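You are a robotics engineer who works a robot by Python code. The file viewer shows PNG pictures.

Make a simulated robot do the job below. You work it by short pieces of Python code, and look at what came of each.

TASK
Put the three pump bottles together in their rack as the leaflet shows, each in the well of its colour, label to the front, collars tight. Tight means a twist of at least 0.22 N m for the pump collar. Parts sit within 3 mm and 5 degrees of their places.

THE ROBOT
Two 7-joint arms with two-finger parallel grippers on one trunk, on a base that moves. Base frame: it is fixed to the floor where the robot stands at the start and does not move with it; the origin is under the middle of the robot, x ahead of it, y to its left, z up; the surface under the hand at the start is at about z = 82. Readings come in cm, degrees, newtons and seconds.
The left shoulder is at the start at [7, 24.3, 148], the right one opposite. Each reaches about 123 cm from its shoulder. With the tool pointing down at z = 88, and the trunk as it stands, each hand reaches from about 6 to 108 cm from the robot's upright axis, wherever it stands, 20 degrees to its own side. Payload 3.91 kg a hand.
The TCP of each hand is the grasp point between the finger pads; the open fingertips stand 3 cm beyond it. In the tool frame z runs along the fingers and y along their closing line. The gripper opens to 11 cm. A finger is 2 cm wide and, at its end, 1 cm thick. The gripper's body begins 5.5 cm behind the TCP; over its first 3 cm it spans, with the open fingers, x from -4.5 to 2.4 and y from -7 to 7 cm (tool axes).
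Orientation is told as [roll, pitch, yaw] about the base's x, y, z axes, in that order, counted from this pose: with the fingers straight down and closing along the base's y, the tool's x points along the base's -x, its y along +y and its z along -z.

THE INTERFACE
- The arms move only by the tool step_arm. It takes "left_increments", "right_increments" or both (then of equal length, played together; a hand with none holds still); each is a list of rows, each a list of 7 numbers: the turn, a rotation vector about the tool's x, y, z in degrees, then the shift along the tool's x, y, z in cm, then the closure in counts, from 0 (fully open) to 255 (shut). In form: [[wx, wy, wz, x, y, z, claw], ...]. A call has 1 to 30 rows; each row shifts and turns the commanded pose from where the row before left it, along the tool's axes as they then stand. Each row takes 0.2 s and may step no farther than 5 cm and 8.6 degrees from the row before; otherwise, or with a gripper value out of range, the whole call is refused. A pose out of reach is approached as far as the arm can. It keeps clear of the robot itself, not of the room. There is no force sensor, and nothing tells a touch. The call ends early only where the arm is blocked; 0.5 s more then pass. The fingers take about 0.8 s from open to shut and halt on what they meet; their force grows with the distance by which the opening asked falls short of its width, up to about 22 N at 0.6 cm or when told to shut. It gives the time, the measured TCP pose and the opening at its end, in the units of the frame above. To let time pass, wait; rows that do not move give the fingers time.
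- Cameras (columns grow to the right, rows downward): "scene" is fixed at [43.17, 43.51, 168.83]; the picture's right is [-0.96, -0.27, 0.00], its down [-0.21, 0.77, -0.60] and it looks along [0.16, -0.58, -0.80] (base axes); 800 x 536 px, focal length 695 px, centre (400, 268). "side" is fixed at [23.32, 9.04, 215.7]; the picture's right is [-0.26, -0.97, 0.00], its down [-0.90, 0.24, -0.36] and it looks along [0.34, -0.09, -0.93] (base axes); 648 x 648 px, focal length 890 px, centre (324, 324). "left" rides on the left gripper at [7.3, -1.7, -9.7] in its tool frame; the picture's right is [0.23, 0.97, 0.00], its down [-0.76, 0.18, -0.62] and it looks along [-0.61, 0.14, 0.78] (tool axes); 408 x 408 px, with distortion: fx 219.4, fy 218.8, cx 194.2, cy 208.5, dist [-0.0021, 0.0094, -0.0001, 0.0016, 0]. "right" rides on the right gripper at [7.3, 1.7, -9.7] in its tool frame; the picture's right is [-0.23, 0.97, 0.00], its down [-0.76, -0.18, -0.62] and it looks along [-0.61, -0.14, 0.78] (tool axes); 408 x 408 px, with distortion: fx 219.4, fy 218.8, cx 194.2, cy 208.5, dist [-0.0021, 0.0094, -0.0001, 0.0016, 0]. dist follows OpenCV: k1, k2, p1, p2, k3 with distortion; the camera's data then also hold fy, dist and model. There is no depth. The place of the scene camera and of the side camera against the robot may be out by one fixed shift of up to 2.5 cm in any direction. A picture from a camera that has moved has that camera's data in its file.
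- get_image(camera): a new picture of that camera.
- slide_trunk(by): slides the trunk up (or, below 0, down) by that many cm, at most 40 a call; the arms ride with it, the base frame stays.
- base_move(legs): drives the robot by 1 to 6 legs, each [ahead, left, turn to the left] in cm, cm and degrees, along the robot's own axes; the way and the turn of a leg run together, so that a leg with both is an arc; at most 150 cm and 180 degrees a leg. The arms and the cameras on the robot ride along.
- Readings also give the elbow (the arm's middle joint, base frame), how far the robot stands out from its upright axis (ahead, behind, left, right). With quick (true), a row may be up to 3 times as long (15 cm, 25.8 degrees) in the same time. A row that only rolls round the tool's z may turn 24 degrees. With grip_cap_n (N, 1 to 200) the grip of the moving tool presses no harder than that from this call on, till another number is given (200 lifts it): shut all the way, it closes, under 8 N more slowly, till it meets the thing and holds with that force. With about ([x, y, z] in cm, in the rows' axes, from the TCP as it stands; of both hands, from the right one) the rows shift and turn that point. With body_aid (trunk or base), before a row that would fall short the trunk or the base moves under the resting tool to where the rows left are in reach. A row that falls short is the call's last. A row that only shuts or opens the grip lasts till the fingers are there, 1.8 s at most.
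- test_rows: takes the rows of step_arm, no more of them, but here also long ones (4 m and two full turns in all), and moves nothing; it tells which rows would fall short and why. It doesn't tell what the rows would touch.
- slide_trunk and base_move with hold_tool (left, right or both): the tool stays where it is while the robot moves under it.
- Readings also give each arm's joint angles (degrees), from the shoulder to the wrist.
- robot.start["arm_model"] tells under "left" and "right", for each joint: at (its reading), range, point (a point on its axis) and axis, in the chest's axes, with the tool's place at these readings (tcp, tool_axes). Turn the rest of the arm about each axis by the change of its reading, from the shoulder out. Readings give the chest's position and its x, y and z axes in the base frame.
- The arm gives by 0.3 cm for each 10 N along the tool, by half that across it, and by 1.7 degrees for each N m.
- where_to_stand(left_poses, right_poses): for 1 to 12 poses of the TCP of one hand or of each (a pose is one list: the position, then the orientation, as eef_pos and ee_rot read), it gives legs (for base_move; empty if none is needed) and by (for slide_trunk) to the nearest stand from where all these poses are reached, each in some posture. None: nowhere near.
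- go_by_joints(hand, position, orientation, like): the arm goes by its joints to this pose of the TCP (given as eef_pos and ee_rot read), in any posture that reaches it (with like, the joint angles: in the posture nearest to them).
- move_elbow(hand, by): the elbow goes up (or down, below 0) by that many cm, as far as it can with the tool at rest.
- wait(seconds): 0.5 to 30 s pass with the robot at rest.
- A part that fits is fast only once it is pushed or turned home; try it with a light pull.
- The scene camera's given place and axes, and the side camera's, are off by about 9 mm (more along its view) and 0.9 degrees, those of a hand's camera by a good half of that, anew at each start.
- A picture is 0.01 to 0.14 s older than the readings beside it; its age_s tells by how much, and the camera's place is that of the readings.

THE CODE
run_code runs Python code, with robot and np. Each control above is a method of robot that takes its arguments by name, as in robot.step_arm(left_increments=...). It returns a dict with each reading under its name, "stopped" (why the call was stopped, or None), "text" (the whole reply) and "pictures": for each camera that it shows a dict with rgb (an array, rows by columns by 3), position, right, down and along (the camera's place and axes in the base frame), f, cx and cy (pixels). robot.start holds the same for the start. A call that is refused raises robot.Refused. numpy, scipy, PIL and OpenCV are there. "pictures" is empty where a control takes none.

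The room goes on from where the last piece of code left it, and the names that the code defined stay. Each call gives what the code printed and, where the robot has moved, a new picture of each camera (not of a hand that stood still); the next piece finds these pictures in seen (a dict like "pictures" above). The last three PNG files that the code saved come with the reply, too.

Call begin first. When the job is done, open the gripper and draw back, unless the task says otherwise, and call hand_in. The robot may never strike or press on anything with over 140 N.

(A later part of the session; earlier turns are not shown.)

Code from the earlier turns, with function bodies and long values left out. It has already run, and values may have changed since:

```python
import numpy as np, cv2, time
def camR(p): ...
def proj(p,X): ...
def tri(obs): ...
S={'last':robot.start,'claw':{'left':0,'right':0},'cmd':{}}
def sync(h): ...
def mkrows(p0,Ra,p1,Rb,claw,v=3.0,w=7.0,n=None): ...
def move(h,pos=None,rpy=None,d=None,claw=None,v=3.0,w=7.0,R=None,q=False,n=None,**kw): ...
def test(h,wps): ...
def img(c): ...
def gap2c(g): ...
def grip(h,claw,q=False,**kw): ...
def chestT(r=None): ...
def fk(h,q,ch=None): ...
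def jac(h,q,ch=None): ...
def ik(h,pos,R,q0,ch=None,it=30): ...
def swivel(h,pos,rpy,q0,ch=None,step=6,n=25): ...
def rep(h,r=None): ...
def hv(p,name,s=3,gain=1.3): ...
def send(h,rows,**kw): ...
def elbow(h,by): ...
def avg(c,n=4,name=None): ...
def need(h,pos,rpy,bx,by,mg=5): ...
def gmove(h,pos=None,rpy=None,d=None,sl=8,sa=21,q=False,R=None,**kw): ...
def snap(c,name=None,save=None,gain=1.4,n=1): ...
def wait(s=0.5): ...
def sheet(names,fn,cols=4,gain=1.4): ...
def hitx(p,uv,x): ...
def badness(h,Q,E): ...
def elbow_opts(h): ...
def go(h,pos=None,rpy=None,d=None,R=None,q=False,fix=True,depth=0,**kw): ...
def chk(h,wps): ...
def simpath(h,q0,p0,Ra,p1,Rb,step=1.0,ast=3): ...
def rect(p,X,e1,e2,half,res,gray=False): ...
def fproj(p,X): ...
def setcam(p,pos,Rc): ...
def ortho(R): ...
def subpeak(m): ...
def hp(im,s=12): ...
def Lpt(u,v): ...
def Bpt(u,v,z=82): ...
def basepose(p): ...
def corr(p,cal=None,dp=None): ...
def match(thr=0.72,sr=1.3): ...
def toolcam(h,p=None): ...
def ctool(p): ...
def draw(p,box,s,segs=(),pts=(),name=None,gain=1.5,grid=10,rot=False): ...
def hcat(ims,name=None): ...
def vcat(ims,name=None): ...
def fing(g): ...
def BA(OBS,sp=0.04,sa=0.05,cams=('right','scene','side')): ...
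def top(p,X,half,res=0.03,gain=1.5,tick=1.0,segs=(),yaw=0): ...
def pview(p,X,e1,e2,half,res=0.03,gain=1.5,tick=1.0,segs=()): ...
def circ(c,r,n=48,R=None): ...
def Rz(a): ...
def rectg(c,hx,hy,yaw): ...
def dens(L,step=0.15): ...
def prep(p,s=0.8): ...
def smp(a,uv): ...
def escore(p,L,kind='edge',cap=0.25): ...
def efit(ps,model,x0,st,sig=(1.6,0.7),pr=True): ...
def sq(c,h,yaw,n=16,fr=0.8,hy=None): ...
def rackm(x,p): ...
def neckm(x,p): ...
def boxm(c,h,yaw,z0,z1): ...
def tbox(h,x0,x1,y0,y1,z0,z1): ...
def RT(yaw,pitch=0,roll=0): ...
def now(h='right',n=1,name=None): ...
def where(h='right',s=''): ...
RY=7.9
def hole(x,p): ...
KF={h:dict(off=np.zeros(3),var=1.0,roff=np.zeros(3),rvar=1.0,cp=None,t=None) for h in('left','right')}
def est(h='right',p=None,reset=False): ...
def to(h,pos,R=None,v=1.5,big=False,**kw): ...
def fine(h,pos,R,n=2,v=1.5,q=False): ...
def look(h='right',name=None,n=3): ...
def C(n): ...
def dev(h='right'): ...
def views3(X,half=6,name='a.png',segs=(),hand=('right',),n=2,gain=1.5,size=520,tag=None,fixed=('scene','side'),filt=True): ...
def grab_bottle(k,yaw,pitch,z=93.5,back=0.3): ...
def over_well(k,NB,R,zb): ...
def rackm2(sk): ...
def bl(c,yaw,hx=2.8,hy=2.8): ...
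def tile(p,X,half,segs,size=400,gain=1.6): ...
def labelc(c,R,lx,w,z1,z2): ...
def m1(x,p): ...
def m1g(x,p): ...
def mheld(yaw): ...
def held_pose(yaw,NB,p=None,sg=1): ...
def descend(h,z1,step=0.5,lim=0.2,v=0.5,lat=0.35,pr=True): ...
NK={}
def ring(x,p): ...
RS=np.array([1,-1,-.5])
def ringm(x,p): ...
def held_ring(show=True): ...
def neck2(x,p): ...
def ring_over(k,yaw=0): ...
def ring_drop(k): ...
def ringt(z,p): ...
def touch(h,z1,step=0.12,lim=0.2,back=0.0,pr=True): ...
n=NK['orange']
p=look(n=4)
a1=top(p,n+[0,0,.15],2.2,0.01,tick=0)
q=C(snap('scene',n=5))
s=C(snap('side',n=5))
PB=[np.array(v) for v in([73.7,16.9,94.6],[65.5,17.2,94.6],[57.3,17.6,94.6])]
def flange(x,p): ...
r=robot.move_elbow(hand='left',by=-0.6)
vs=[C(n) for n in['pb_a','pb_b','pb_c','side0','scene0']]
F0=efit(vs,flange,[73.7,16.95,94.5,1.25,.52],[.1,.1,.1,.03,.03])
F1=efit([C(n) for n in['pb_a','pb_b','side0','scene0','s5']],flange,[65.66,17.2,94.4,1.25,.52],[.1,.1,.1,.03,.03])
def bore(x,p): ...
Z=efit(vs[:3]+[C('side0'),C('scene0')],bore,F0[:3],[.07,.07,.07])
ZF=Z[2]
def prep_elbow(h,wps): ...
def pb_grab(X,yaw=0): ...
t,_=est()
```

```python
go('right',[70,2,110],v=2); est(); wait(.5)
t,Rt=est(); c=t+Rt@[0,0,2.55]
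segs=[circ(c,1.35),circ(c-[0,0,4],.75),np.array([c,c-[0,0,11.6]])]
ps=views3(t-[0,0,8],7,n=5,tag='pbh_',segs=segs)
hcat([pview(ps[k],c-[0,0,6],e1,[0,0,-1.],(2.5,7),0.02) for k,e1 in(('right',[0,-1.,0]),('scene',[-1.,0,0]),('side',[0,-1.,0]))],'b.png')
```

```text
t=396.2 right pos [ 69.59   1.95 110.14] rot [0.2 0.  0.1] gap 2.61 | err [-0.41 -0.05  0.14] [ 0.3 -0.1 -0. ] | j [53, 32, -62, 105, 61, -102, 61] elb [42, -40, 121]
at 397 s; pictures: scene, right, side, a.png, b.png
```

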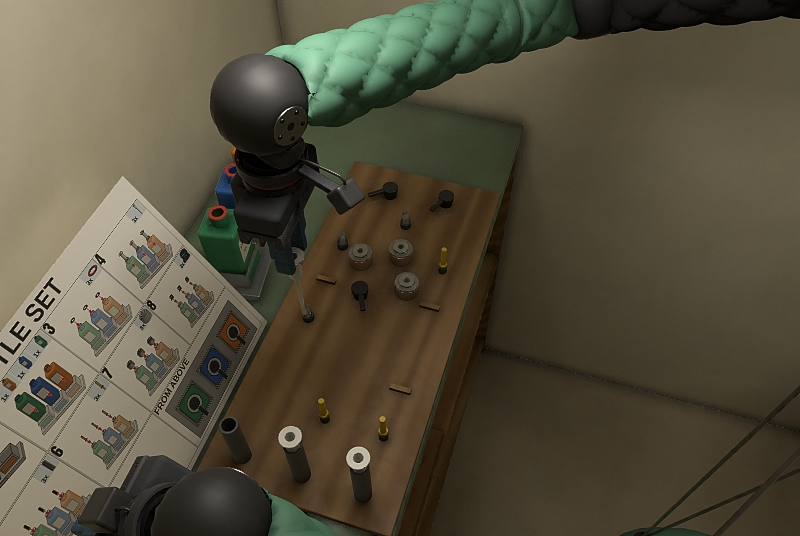

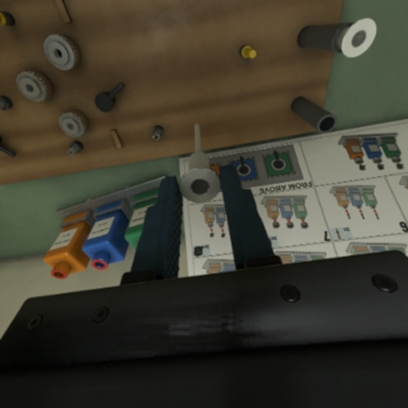

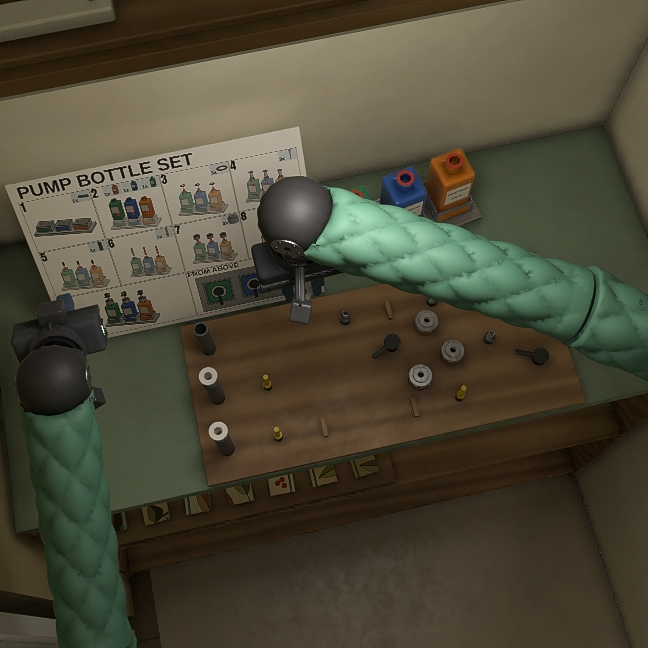

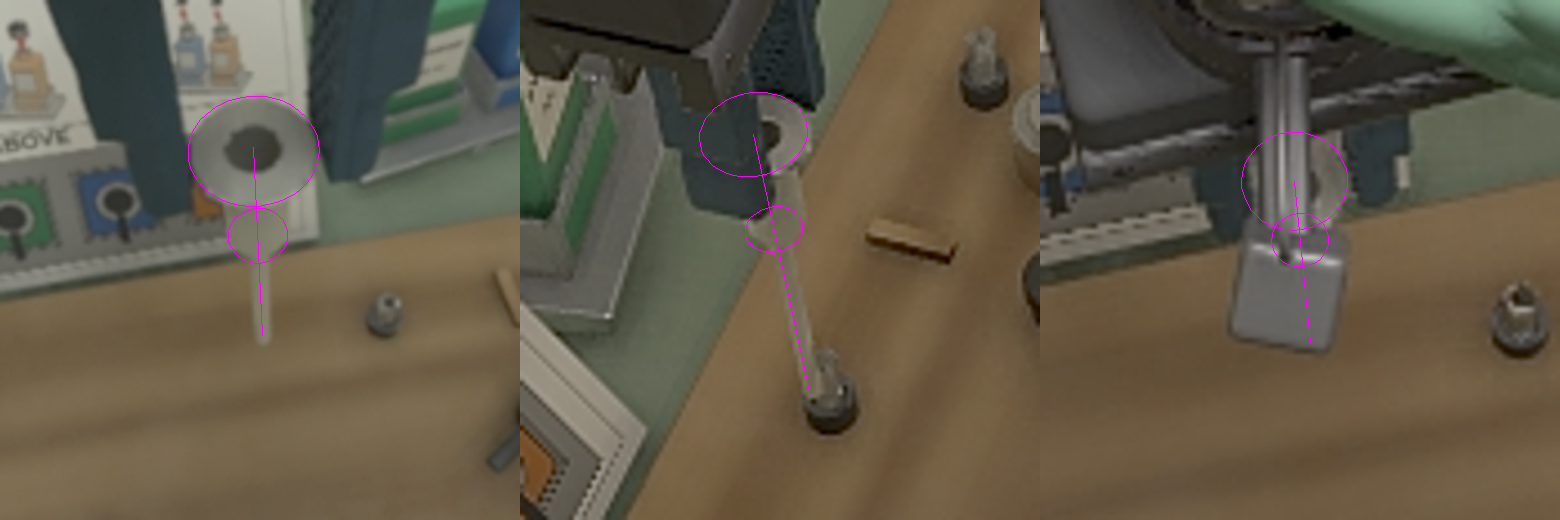

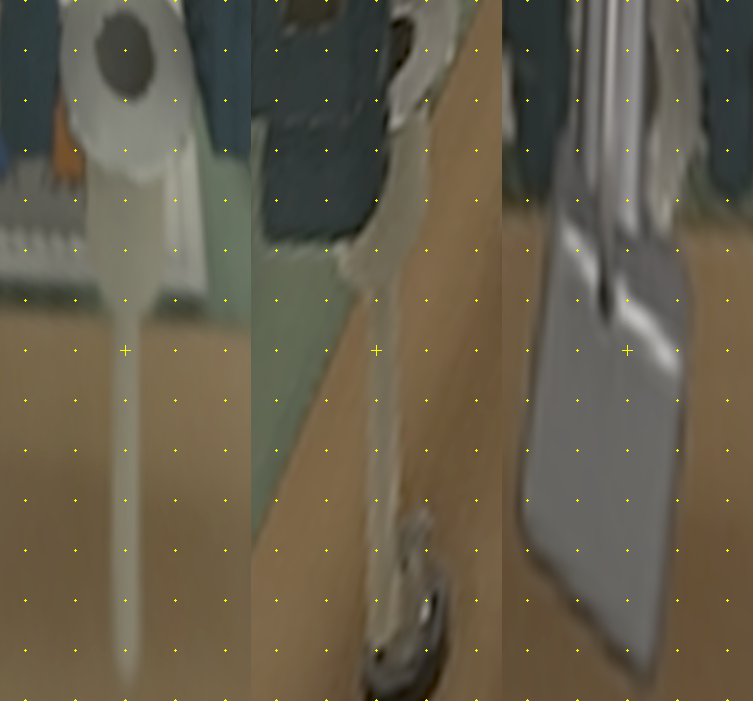

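```python
F_=np.diag([-1.,1,-1])
def upcam(p):
    tc=toolcam('right',p); return setcam(p,F_@tc['position'],F_@camR(tc).T)
def cyl(p,a,b_,r,n=14):
    "the two outline lines of a cylinder"
    a=np.array(a,float);b_=np.array(b_,float); ax=(b_-a)/np.linalg.norm(b_-a); v=p['position']-a; v-=ax*(v@ax); D=np.linalg.norm(v); v/=D; s=np.cross(ax,v)
    o=[r*(r/D*v+sg*np.sqrt(1-(r/D)**2)*s) for sg in(1,-1)]; t=np.linspace(0,1,n)[:,None]
    return [a+(b_-a)*t+oo for oo in o]
def arc(p,c,r,a0=-60,a1=60,n=16):
    v=p['position']-np.array(c); th=np.arctan2(v[1],v[0])+np.radians(np.linspace(a0,a1,n)); return np.array(c)+np.c_[r*np.cos(th),r*np.sin(th),0*th]
def pumpm(x,p):
    c=np.array([x[0],x[1],-2.55]); ax=np.array([x[2],x[3],-11.8])/11.8
    return [(circ(c,.53),'edge'),(circ(c-[0,0,.05],1.35),'edge')]+[(L,'edge') for L in cyl(p,c+ax*6,c+ax*11.3,.27)]+[(arc(p,c+ax*11.8,.27),'edge')]
def held_pump(p=None):
    p=p or snap('right',n=4); u=upcam(p); x=efit([u],pumpm,[0,0,0,0],[.06,.06,.1,.1]); return x,u
HP,u=held_pump(); a1=tile(u,[0,0,-6],4,[L for L,k in pumpm(HP,u)],size=520)
def pump_pt(HP,s): return F_@(np.array([HP[0],HP[1],-2.55])+np.array([HP[2],HP[3],-11.8])*s/11.8)
GOFF={'green':np.array([0,.08,0]),'blue':np.array([.08,-.04,0]),'orange':np.array([-.08,0,0])}
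def neck_by_ring(k,p):
    x=efit([p],ringm,NK[k]*[1,1,0]+GOFF[k]+[0,0,96.75],[.07,.07,0]); return x-GOFF[k]*0.7
def pump_over(k,HP):
    R=RT(0); n=np.r_[NK[k][:2],96.85]
    go('right',[n[0]-9,n[1],112.6],R=R,v=2.5,q=True); est()
    G=n+[0,0,1.2]-R@pump_pt(HP,11.8)
    prep_elbow('right',[(G,R),(G-[0,0,13],R)])
    to('right',G,R,v=2); fine('right',G,R)
    p=look(); x=neck_by_ring(k,p); print('neck',x-n); t,Rt=p['tool']; print('tip-neck',t+Rt@pump_pt(HP,11.8)-x)
    return views3(n+[0,0,1],3.5,n=4,segs=[np.array([t+Rt@pump_pt(HP,8),t+Rt@pump_pt(HP,11.8)])],filt=False)
ps=pump_over('green',HP); a1.save('b.png')
```

```text
[-0.04 -0.    0.09 -0.06] score 2.393
elbow plan (0, np.float64(-2.1517054706175855))
fine tool [ 86.86 -10.4  112.37] [-0.06  0.11  0.19] err [-0.04  0.01 -0.03] [-0.06  0.11  0.19] off [-0.51  0.01  0.1 ] j [58, 31, -54, 81, 59, -102, 38] elb [ 45. -38. 124.]
[ 87.08 -10.26  96.75] score 1.084
neck [ 0.13  0.15 -0.1 ]
tip-neck [-0.2  -0.16  1.27]
at 402 s; pictures: scene, right, side, a.png, b.png
```

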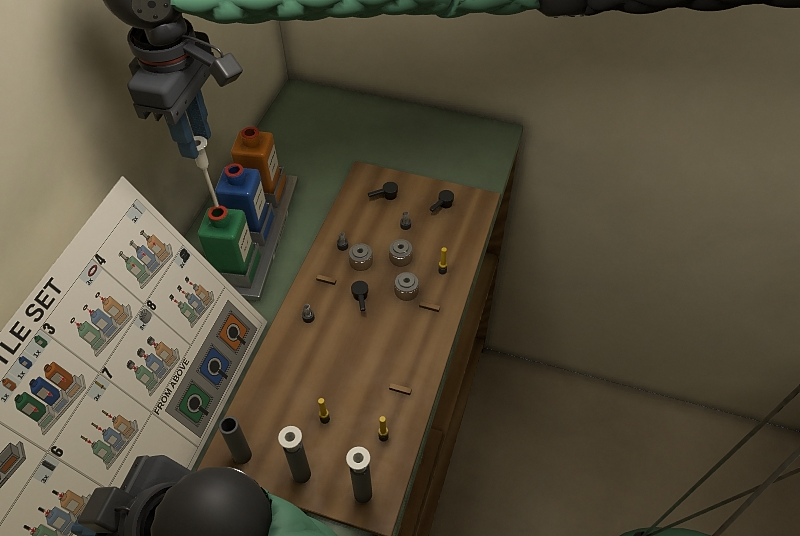

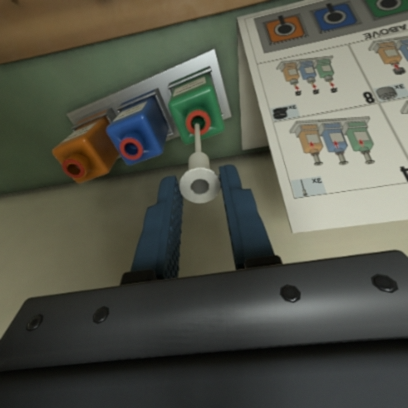

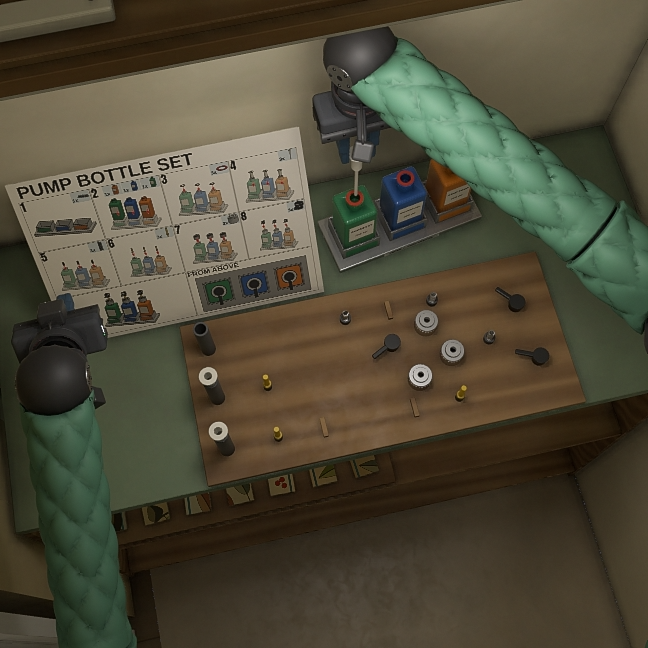

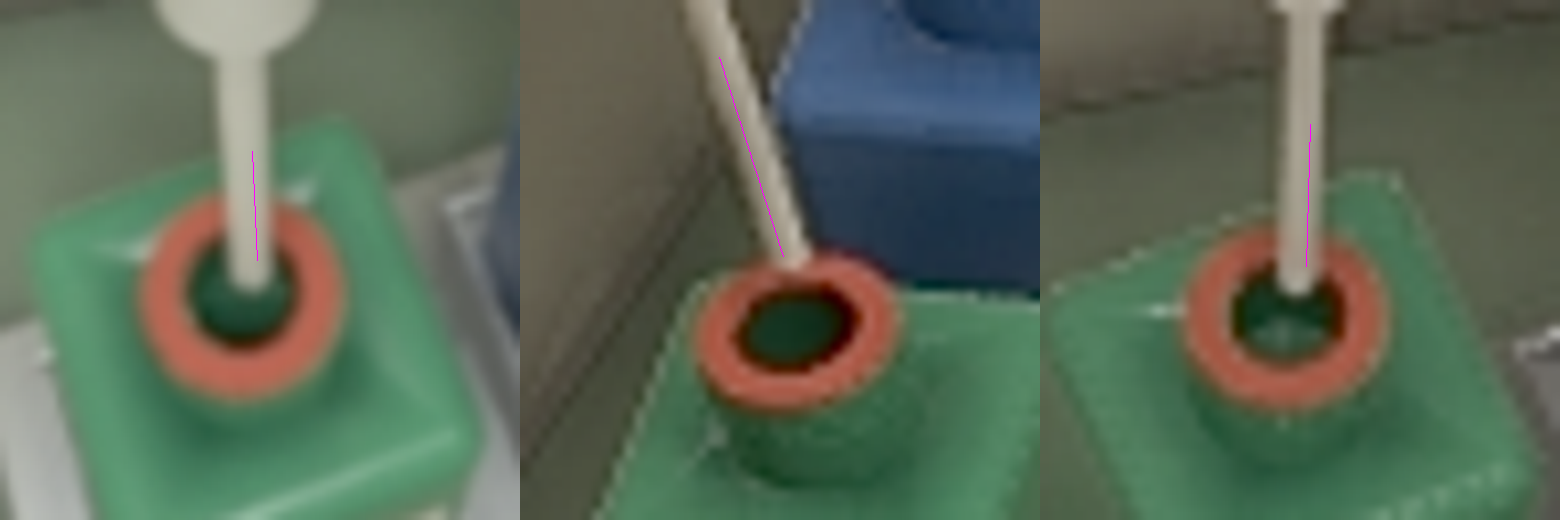

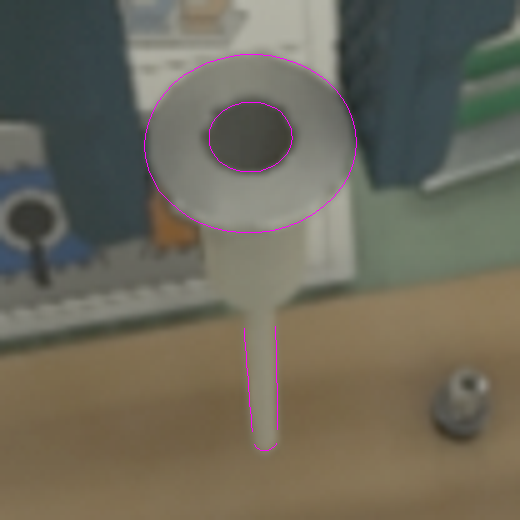

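```python
def barrelm(x,p):
    c=np.array([x[0],x[1],-2.55]); bb=np.array([x[2],x[3],-2.55-x[4]])
    return [(circ(c,.53),'edge'),(circ(c-[0,0,.05],1.35),'edge')]+[(L,'edge') for L in cyl(p,c+(bb-c)*.75,bb,x[5],6)]+[(arc(p,bb,x[5],25,80,8),'edge'),(arc(p,bb,x[5],-80,-25,8),'edge')]
p=snap('right',n=4); u=upcam(p); BM=efit([u],barrelm,[HP[0],HP[1],HP[0]+HP[2]/3,HP[1]+HP[3]/3,3.8,.75],[.04,.04,0,.04,.15,.03])
a1=tile(u,[0,0,-5],2.5,[L for L,k in barrelm(BM,u)],size=520)
move('right',d=[0.13,0.12,0],q=True); move('right',d=[0,0,-3],v=1,q=True); print(dev()); est()
to('right',[None,None,104.2],v=1); t,Rt=est(); print(t)
p=look(n=5); u=upcam(p)
ps=views3(np.r_[NK['green'][:2],97.3],2.5,n=5)
hcat([a1,top(p,np.r_[NK['green'][:2],96.85],2.6,0.01,tick=.5)],'b.png')
```

```text
[-0.03  0.   -0.01 -0.01  3.61  0.78] score 4.186
(array([-0.01,  0.05,  0.09]), array([-0.05,  0.01, -0.09]))
[ 86.97 -10.32 104.19]
at 406 s; pictures: scene, right, side, a.png, b.png
```

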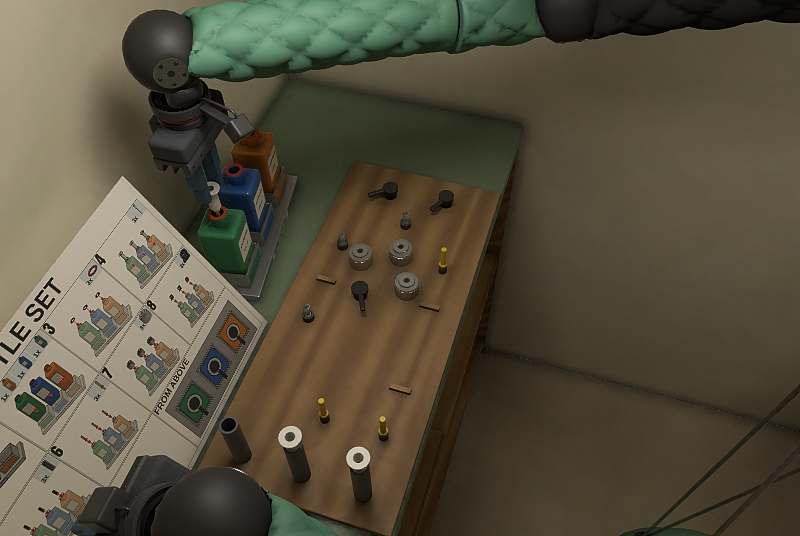

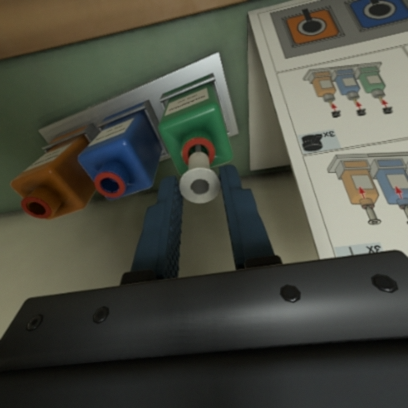

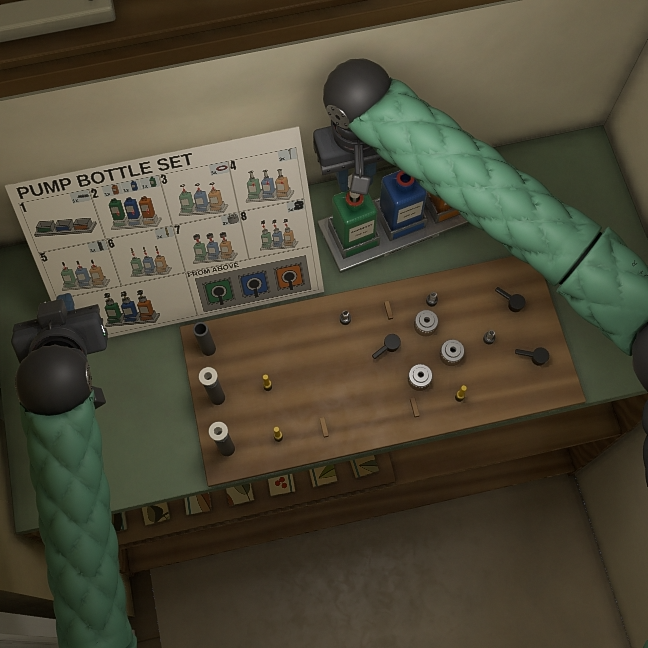

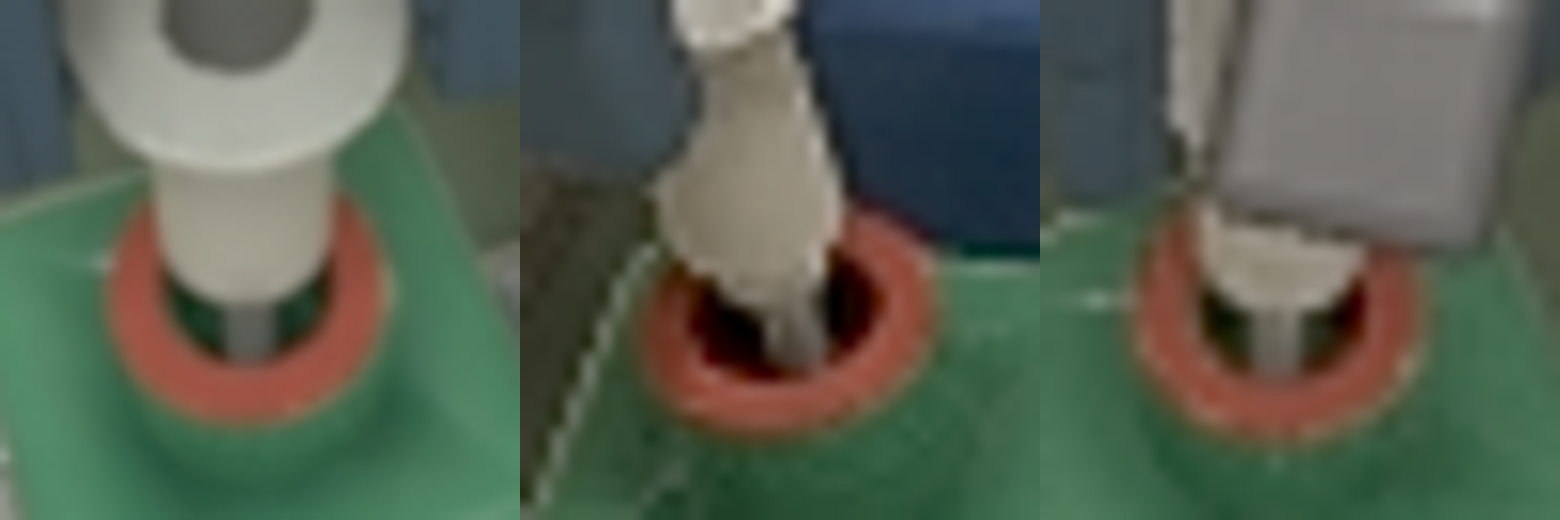

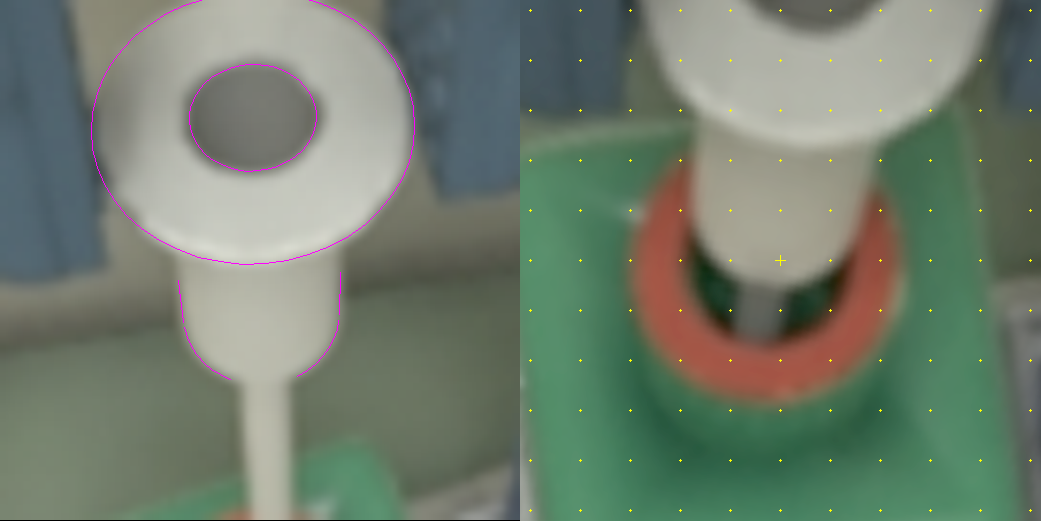

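```python
ZG=96.8
def ring_near(x,p):
    s=tuple(RS); 
    return [(arc(p,x[:3],1.32,-115,115,30),tuple(-RS)),(arc(p,x[:3],.86,-70,70,20),s)]
def barrel_off(k):
    p=look(n=4); t,Rt=p['tool']; u=upcam(p)
    bm=efit([u],barrelm,BM,[.03,.03,.04,.03,0,0],pr=False); bb=t+Rt@F_@np.array([bm[2],bm[3],-2.55-bm[4]])
    x=efit([p],ring_near,np.r_[bb[:2],ZG-.03],[.06,.06,0],pr=False); print('barrel',bm[:4],'bottom',bb,'ring',x,'ring-barrel',x-bb); return x-bb,p
d,p=barrel_off('green')
tgt=d-GOFF['green']*.6; move('right',d=[tgt[0],tgt[1],-0.8],v=.5,q=True)
d,p=barrel_off('green'); tgt=d-GOFF['green']*.6; print(tgt)
if np.abs(tgt[:2]).max()>0.04: move('right',d=[tgt[0],tgt[1],0],v=.5,q=True); est()
a1=top(p,np.r_[NK['green'][:2],96.85],2.6,0.01,tick=.5)
z=touch('right',102.0,step=0.15,lim=0.15)
p=C(snap('right',n=4)); hcat([a1,top(p,np.r_[NK['green'][:2],96.85],2.6,0.01,tick=.5)],'b.png')
ps=views3(np.r_[NK['green'][:2],97.3],2.5,n=5,filt=False)
```

```text
barrel [-0.03 -0.   -0.05  0.  ] bottom [ 86.91 -10.33  98.03] ring [ 87.05 -10.32  96.77] ring-barrel [ 0.14  0.01 -1.26]
barrel [-0.03 -0.   -0.03 -0.  ] bottom [ 87.07 -10.43  97.24] ring [ 87.13 -10.37  96.77] ring-barrel [ 0.06  0.07 -0.47]
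[ 0.06  0.02 -0.47]
  stall [103.14 103.06 102.97 102.94 102.86 102.64 102.45 102.46] [ 0.07 -0.02  0.25] [ 0.   0.2 -0.1]
at 413 s; pictures: scene, right, side, b.png, a.png
```

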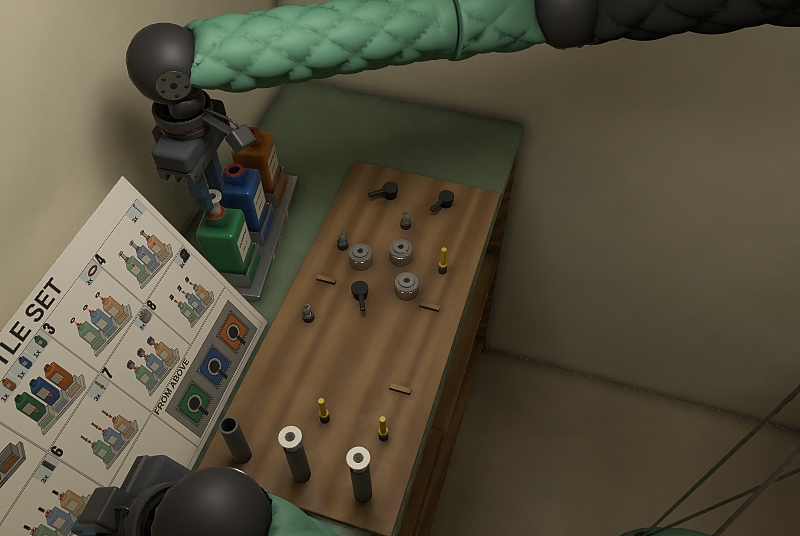

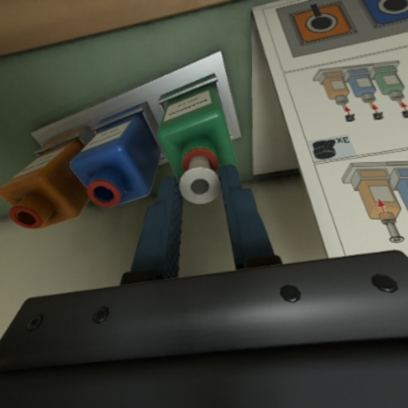

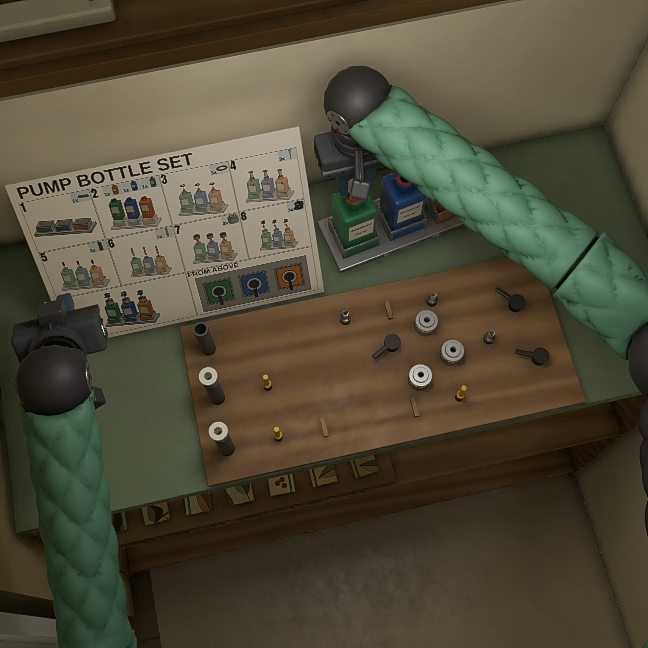

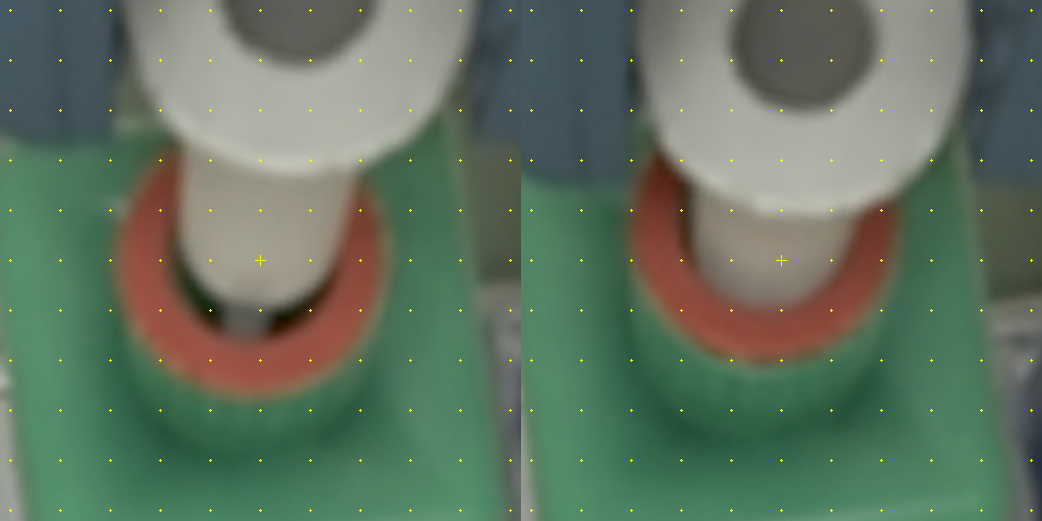

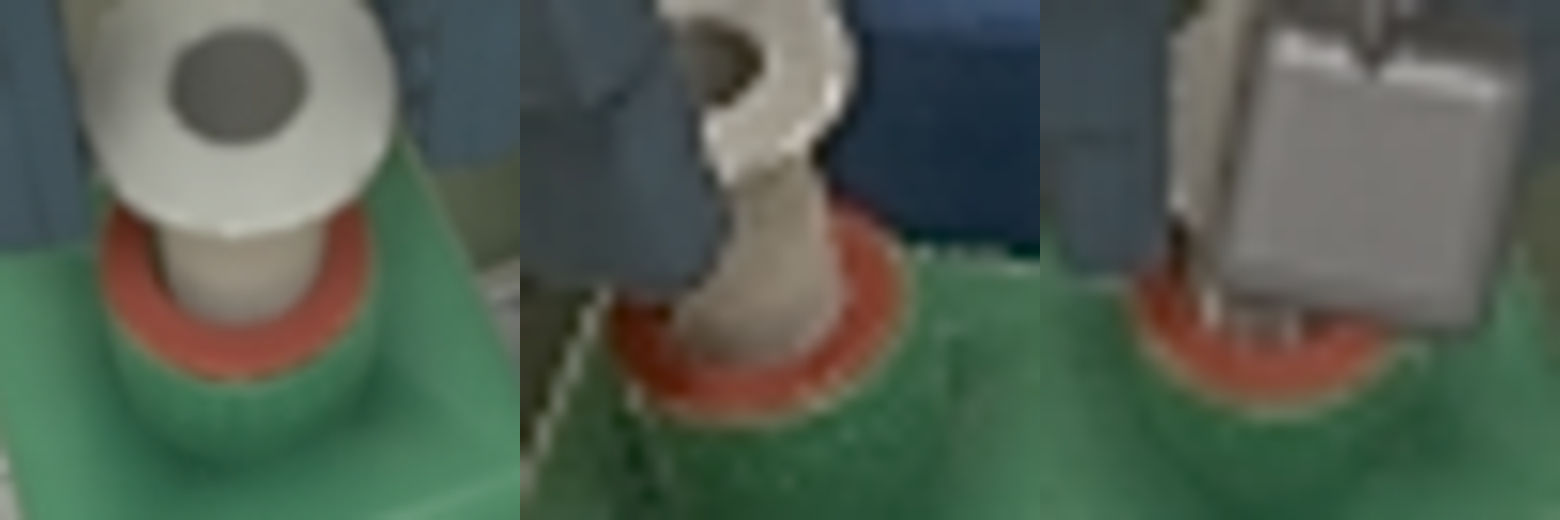

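```python
def shift(pa,pb,X,half,e1=(0,-1.,0),e2=(-1.,0,0),res=0.03,sr=0.8):
    A=hp(rect(pa,X,e1,e2,half,res)[0],20); B=hp(rect(pb,X,e1,e2,tuple(np.array(half)*np.ones(2)+sr),res)[0],20)
    m=cv2.matchTemplate(B,A,cv2.TM_CCOEFF_NORMED); i,j,s=subpeak(m); return np.array(e1)*(i-(m.shape[1]-1)/2)*res+np.array(e2)*(j-(m.shape[0]-1)/2)*res,round(float(s),2)
n=NK['green']
for c,old in(('scene','in_scene'),('side','in_side')):
    print(c,'shoulder corner',shift(C(old),ps[c],n+Rz(RY)@[-2.3,2.3,-2.2],1.3),'label',shift(C(old),ps[c],n+Rz(RY)@[-2.8,0,-6],(2.5,1.2)),'rack',shift(C(old),ps[c],[82,-8.5,83.3],1.5))
vcat([hcat([tile(q,n-[0,0,1.5],4.5,[circ(n,1.38),circ(n-[0,0,1.8],1.38)],size=450) for q in(C(old),ps[c])]) for c,old in(('scene','in_scene'),('side','in_side'))],'a.png')
print(dev(),S['cmd']['right'][0]+KF['right']['off'])
u=upcam(snap('right',n=3)); efit([u],lambda x,p:barrelm(x,p)[:4],BM,[.03,.03,.04,.03,0,0])
```

```text
scene shoulder corner (array([ 0.2 , -0.05,  0.  ]), 0.86) label (array([ 0.18, -0.02,  0.  ]), 0.89) rack (array([-0.,  0.,  0.]), 0.94)
side shoulder corner (array([ 0.19,  0.07, -0.  ]), 0.92) label (array([ 0.18, -0.01,  0.  ]), 0.81) rack (array([-0.,  0.,  0.]), 0.97)
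(array([ 0.02, -0.02,  0.17]), array([0.08, 0.01, 0.03])) [ 87.18 -10.38 102.46]
[-0.03 -0.    0.31 -0.04  3.61  0.78] score 2.902
at 413 s; pictures: a.png
```

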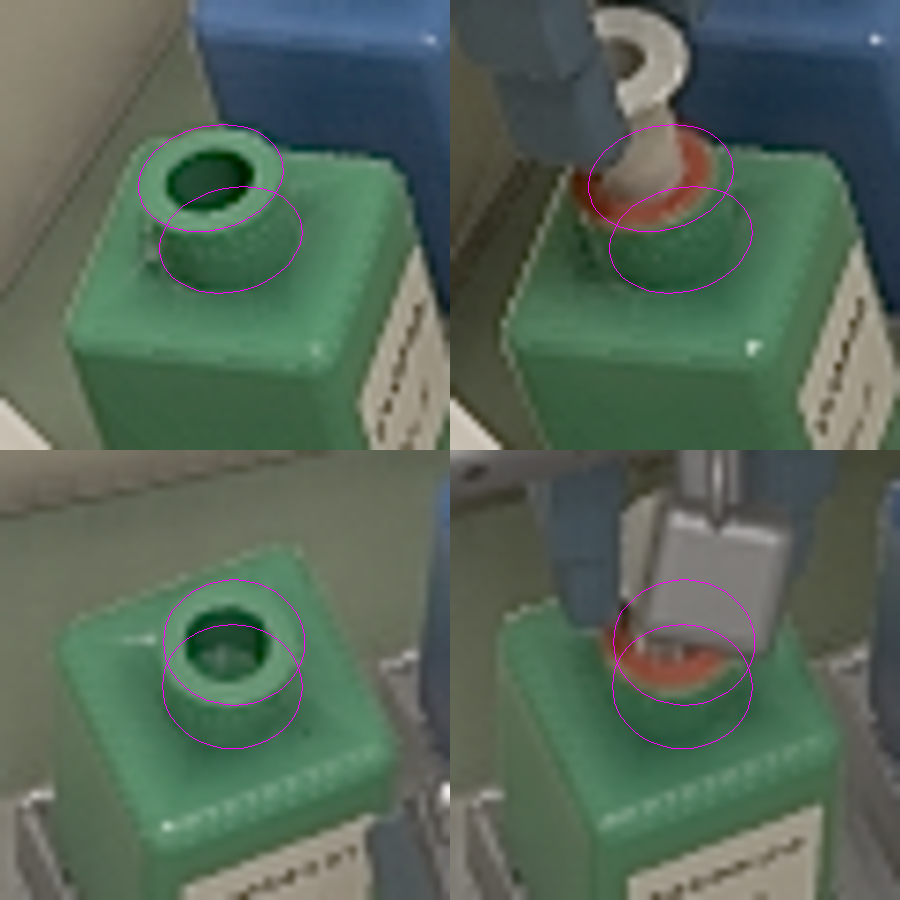

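```python
def lean(k,old='in_scene',n=3):
    q=C(snap('scene',n=n)); c=NK[k]
    a=shift(C(old),q,c+Rz(RY)@[-2.3,2.3,-2.2],1.2); return a
move('right',d=[-0.17,0,0.05],q=True); wait(.5); print(dev(),lean('green'))
z=touch('right',101.2,step=0.2,lim=0.2); print(lean('green'))
ps=views3(np.r_[NK['green'][:2],97.3],2.8,n=4,filt=False)
```

```text
(array([ 0.03, -0.09,  0.14]), array([0.06, 0.03, 0.05])) (array([ 0.08,  0.02, -0.  ]), 0.85)
  no stall [102.35 102.26 102.06 101.86 101.66 101.49 101.26]
(array([ 0.05,  0.01, -0.  ]), 0.84)
at 417 s; pictures: scene, right, side, a.png
```

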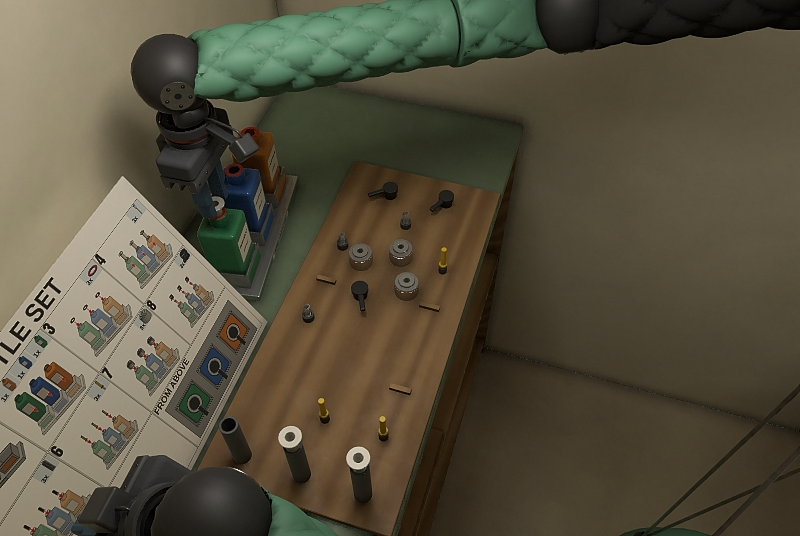

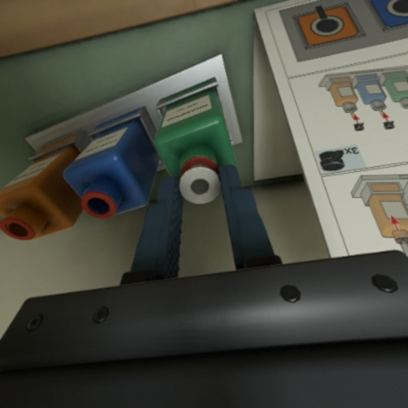

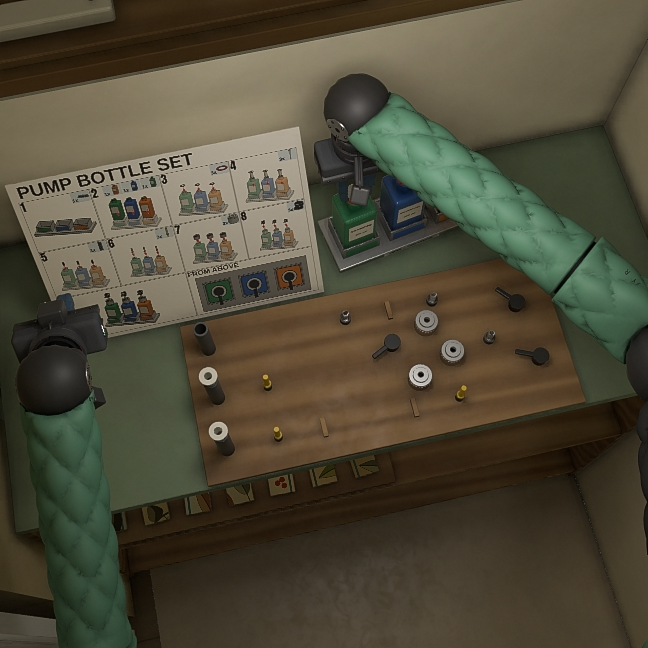

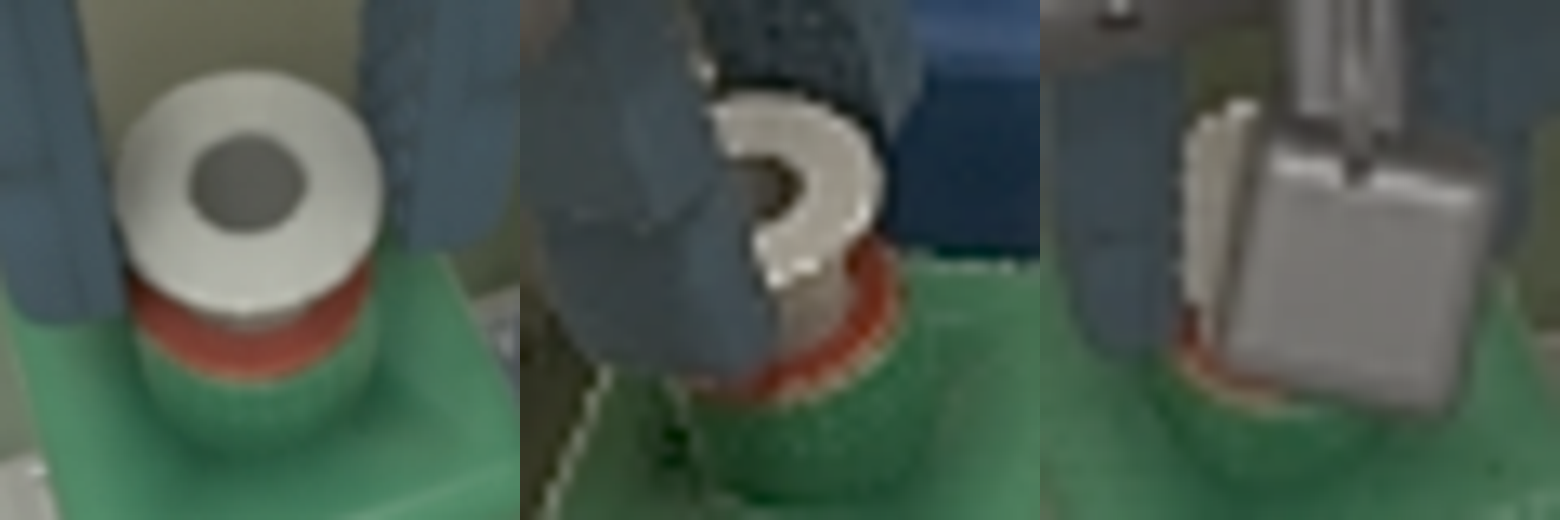

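```python
z=touch('right',99.3,step=0.2,lim=0.2)
grip('right',gap2c(3.2),q=True); grip('right',gap2c(4.2),q=True); move('right',d=[0,0,1],v=.5,q=True); move('right',d=[0,0,3],v=1.5,q=True)
est(reset=True); look('right','gp1',n=4); print(lean('green'))
go('right',[82,-11,100.5],[0,-35,0],q=True); est(); look('right','gp2',n=4)
n=NK['green']; ps=views3(n+[0,0,.2],2.8,n=4,tag='gp3')
X=efit([C(k) for k in('gp1','gp2','gp3scene')],bore,n+[0,0,.45],[.07,.07,.07]); print(X-n)
```

```text
stall [101.1  100.86 100.71 100.4  100.29 100.06  99.87  99.8 ] [0.07 0.14 0.29] [-0.1 -0.2  0.1]
(array([ 0.06,  0.02, -0.  ]), 0.85)
[ 87.01 -10.47  97.07] score 0.845
[ 0.07 -0.    0.46]
at 428 s; pictures: scene, right, side, a.png
```

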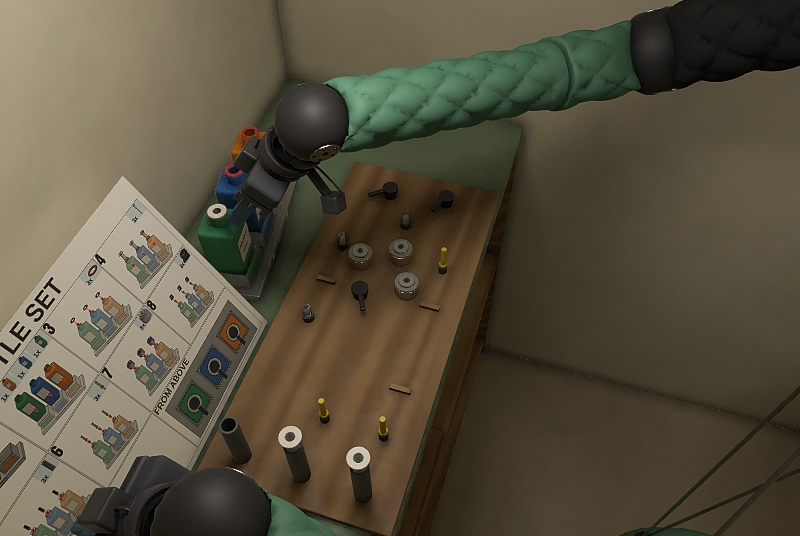

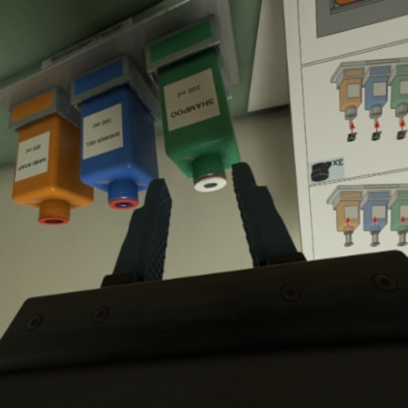

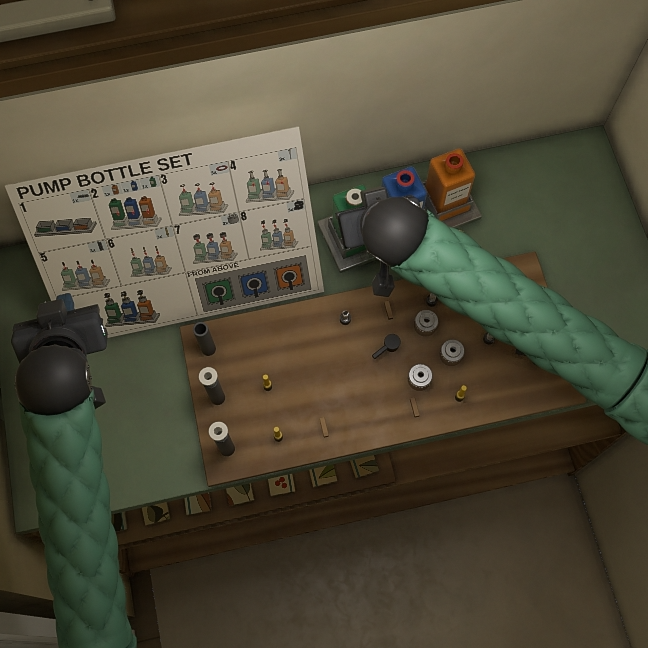

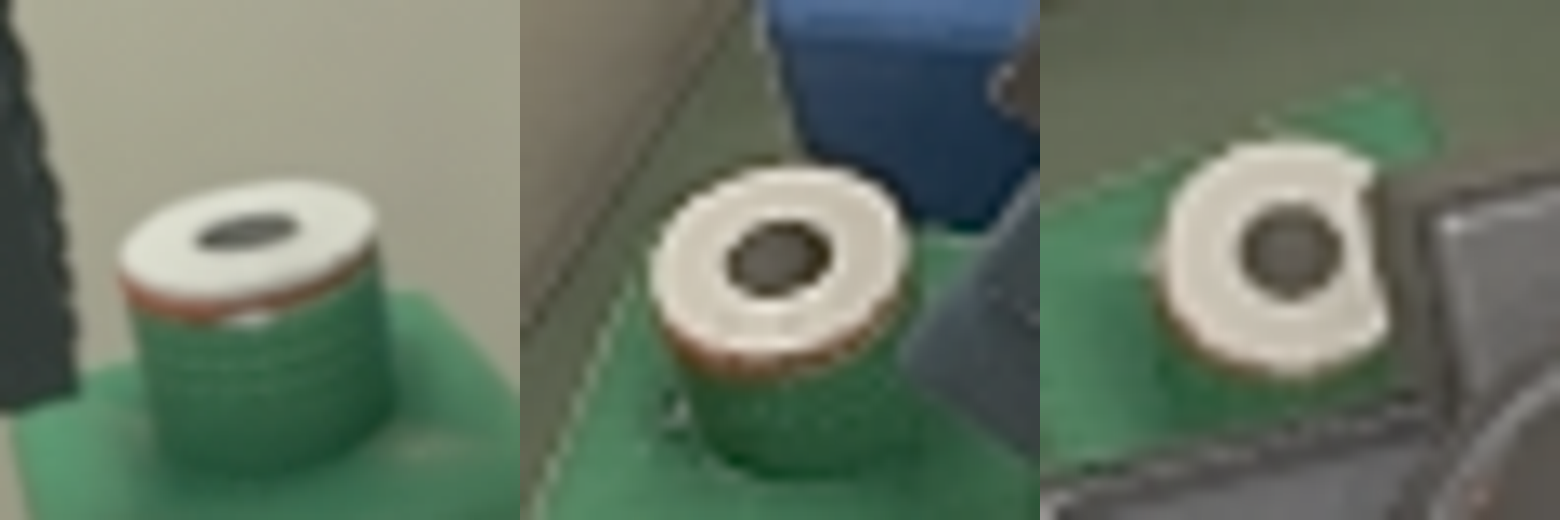

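```python
NK['green'][:2]=[87.01,-10.47]
go('right',[76,-8,104],[0,-10,0],q=True); go('right',[66,10,103],[0,0,0],q=True); go('right',[65.66,17.3,101],[0,0,0]); est()
pb_grab([65.66,17.3])
go('right',[70,2,110],v=2); est(); wait(.5)
HP,u=held_pump(); a1=tile(u,[0,0,-6],4,[L for L,k in pumpm(HP,u)],size=520); a1.save('b.png')
go('right',[77,-14,112.6],v=2,q=True)
ps=pump_over('blue',HP)
```

```text
t=434.5 right pos [ 65.21  17.31 101.2 ] rot [ 0.2 -0.2 -0.1] gap 4.19 | err [-0.45  0.01  0.2 ] [ 0.2 -0.2 -0.1] | j [44, 17, -62, 99, 47, -104, 65] elb [41, -26, 111]
elbow plan (0, np.float64(4.277424727517229))
fine tool [65.66 17.31 98.89] [-0.18 -0.05 -0.08] err [ 0.    0.01 -0.02] [-0.18 -0.05 -0.09] off [-0.5  -0.    0.27] j [50, 20, -71, 97, 52, -96, 69] elb [ 44. -28. 115.]
[65.62 17.44 94.71] score 0.294
fine tool [65.59 17.44 97.25] [ 0.15  0.08 -0.14] err [-0.03 -0.   -0.02] [ 0.15  0.08 -0.14] off [-0.49 -0.05  0.29] j [49, 19, -72, 96, 52, -95, 68] elb [ 43. -28. 115.]
[65.63 17.37 94.71] score 0.302
fine tool [65.64 17.37 97.24] [-0.19  0.05  0.18] err [ 0.01 -0.03 -0.02] [-0.19  0.05  0.18] off [-0.48 -0.07  0.29] j [49, 19, -72, 96, 52, -95, 68] elb [ 43. -28. 115.]
t=441.0 right pos [65.7  17.35 97.14] rot [ 0.2 -0.1  0.2] gap 2.62 | err [-0.42 -0.09  0.19] [ 0.5 -0.1  0.2] | j [49, 20, -72, 96, 51, -95, 68] elb [44, -28, 115]
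gap 2.62 (array([ 0.06, -0.01, -0.08]), array([ 0.36, -0.22,  0.06]))
0.5 (array([ 0.01, -0.01, -0.06]), array([ 0.39, -0.16,  0.05])) 2.62
1.5 (array([ 0.04, -0.04,  0.05]), array([ 0.35, -0.23, -0.04])) 2.62
3 (array([0.  , 0.07, 0.03]), array([ 0.42, -0.17,  0.08])) 2.62
4 (array([-0.11, -0.12,  0.06]), array([ 0.31, -0.21, -0.04])) 2.62
3.6 (array([ 0.02, -0.03, -0.  ]), array([ 0.38, -0.24,  0.01])) 2.62
t=448.7 right pos [ 69.46   1.77 110.19] rot [-0.3 -0.2  0.3] gap 2.44 | err [-0.54 -0.23  0.19] [ 0.  -0.2  0.3] | j [55, 34, -65, 105, 62, -100, 62] elb [43, -40, 123]
[-0.11  0.03  0.19  0.06] score 2.357
Traceback (most recent call last):
  File "code76", line 7, in <module>
    go('right',[77,-14,112.6],v=2,q=True)
    ~~^^^^^^^^^^^^^^^^^^^^^^^^^^^^^^^^^^^
RuntimeError: no good posture 2.9422480779854396 None j6 -100.5166942726242 elb -45.47112403899272 -45.001974287719314
at 452 s; pictures: scene, right, side, b.png
```

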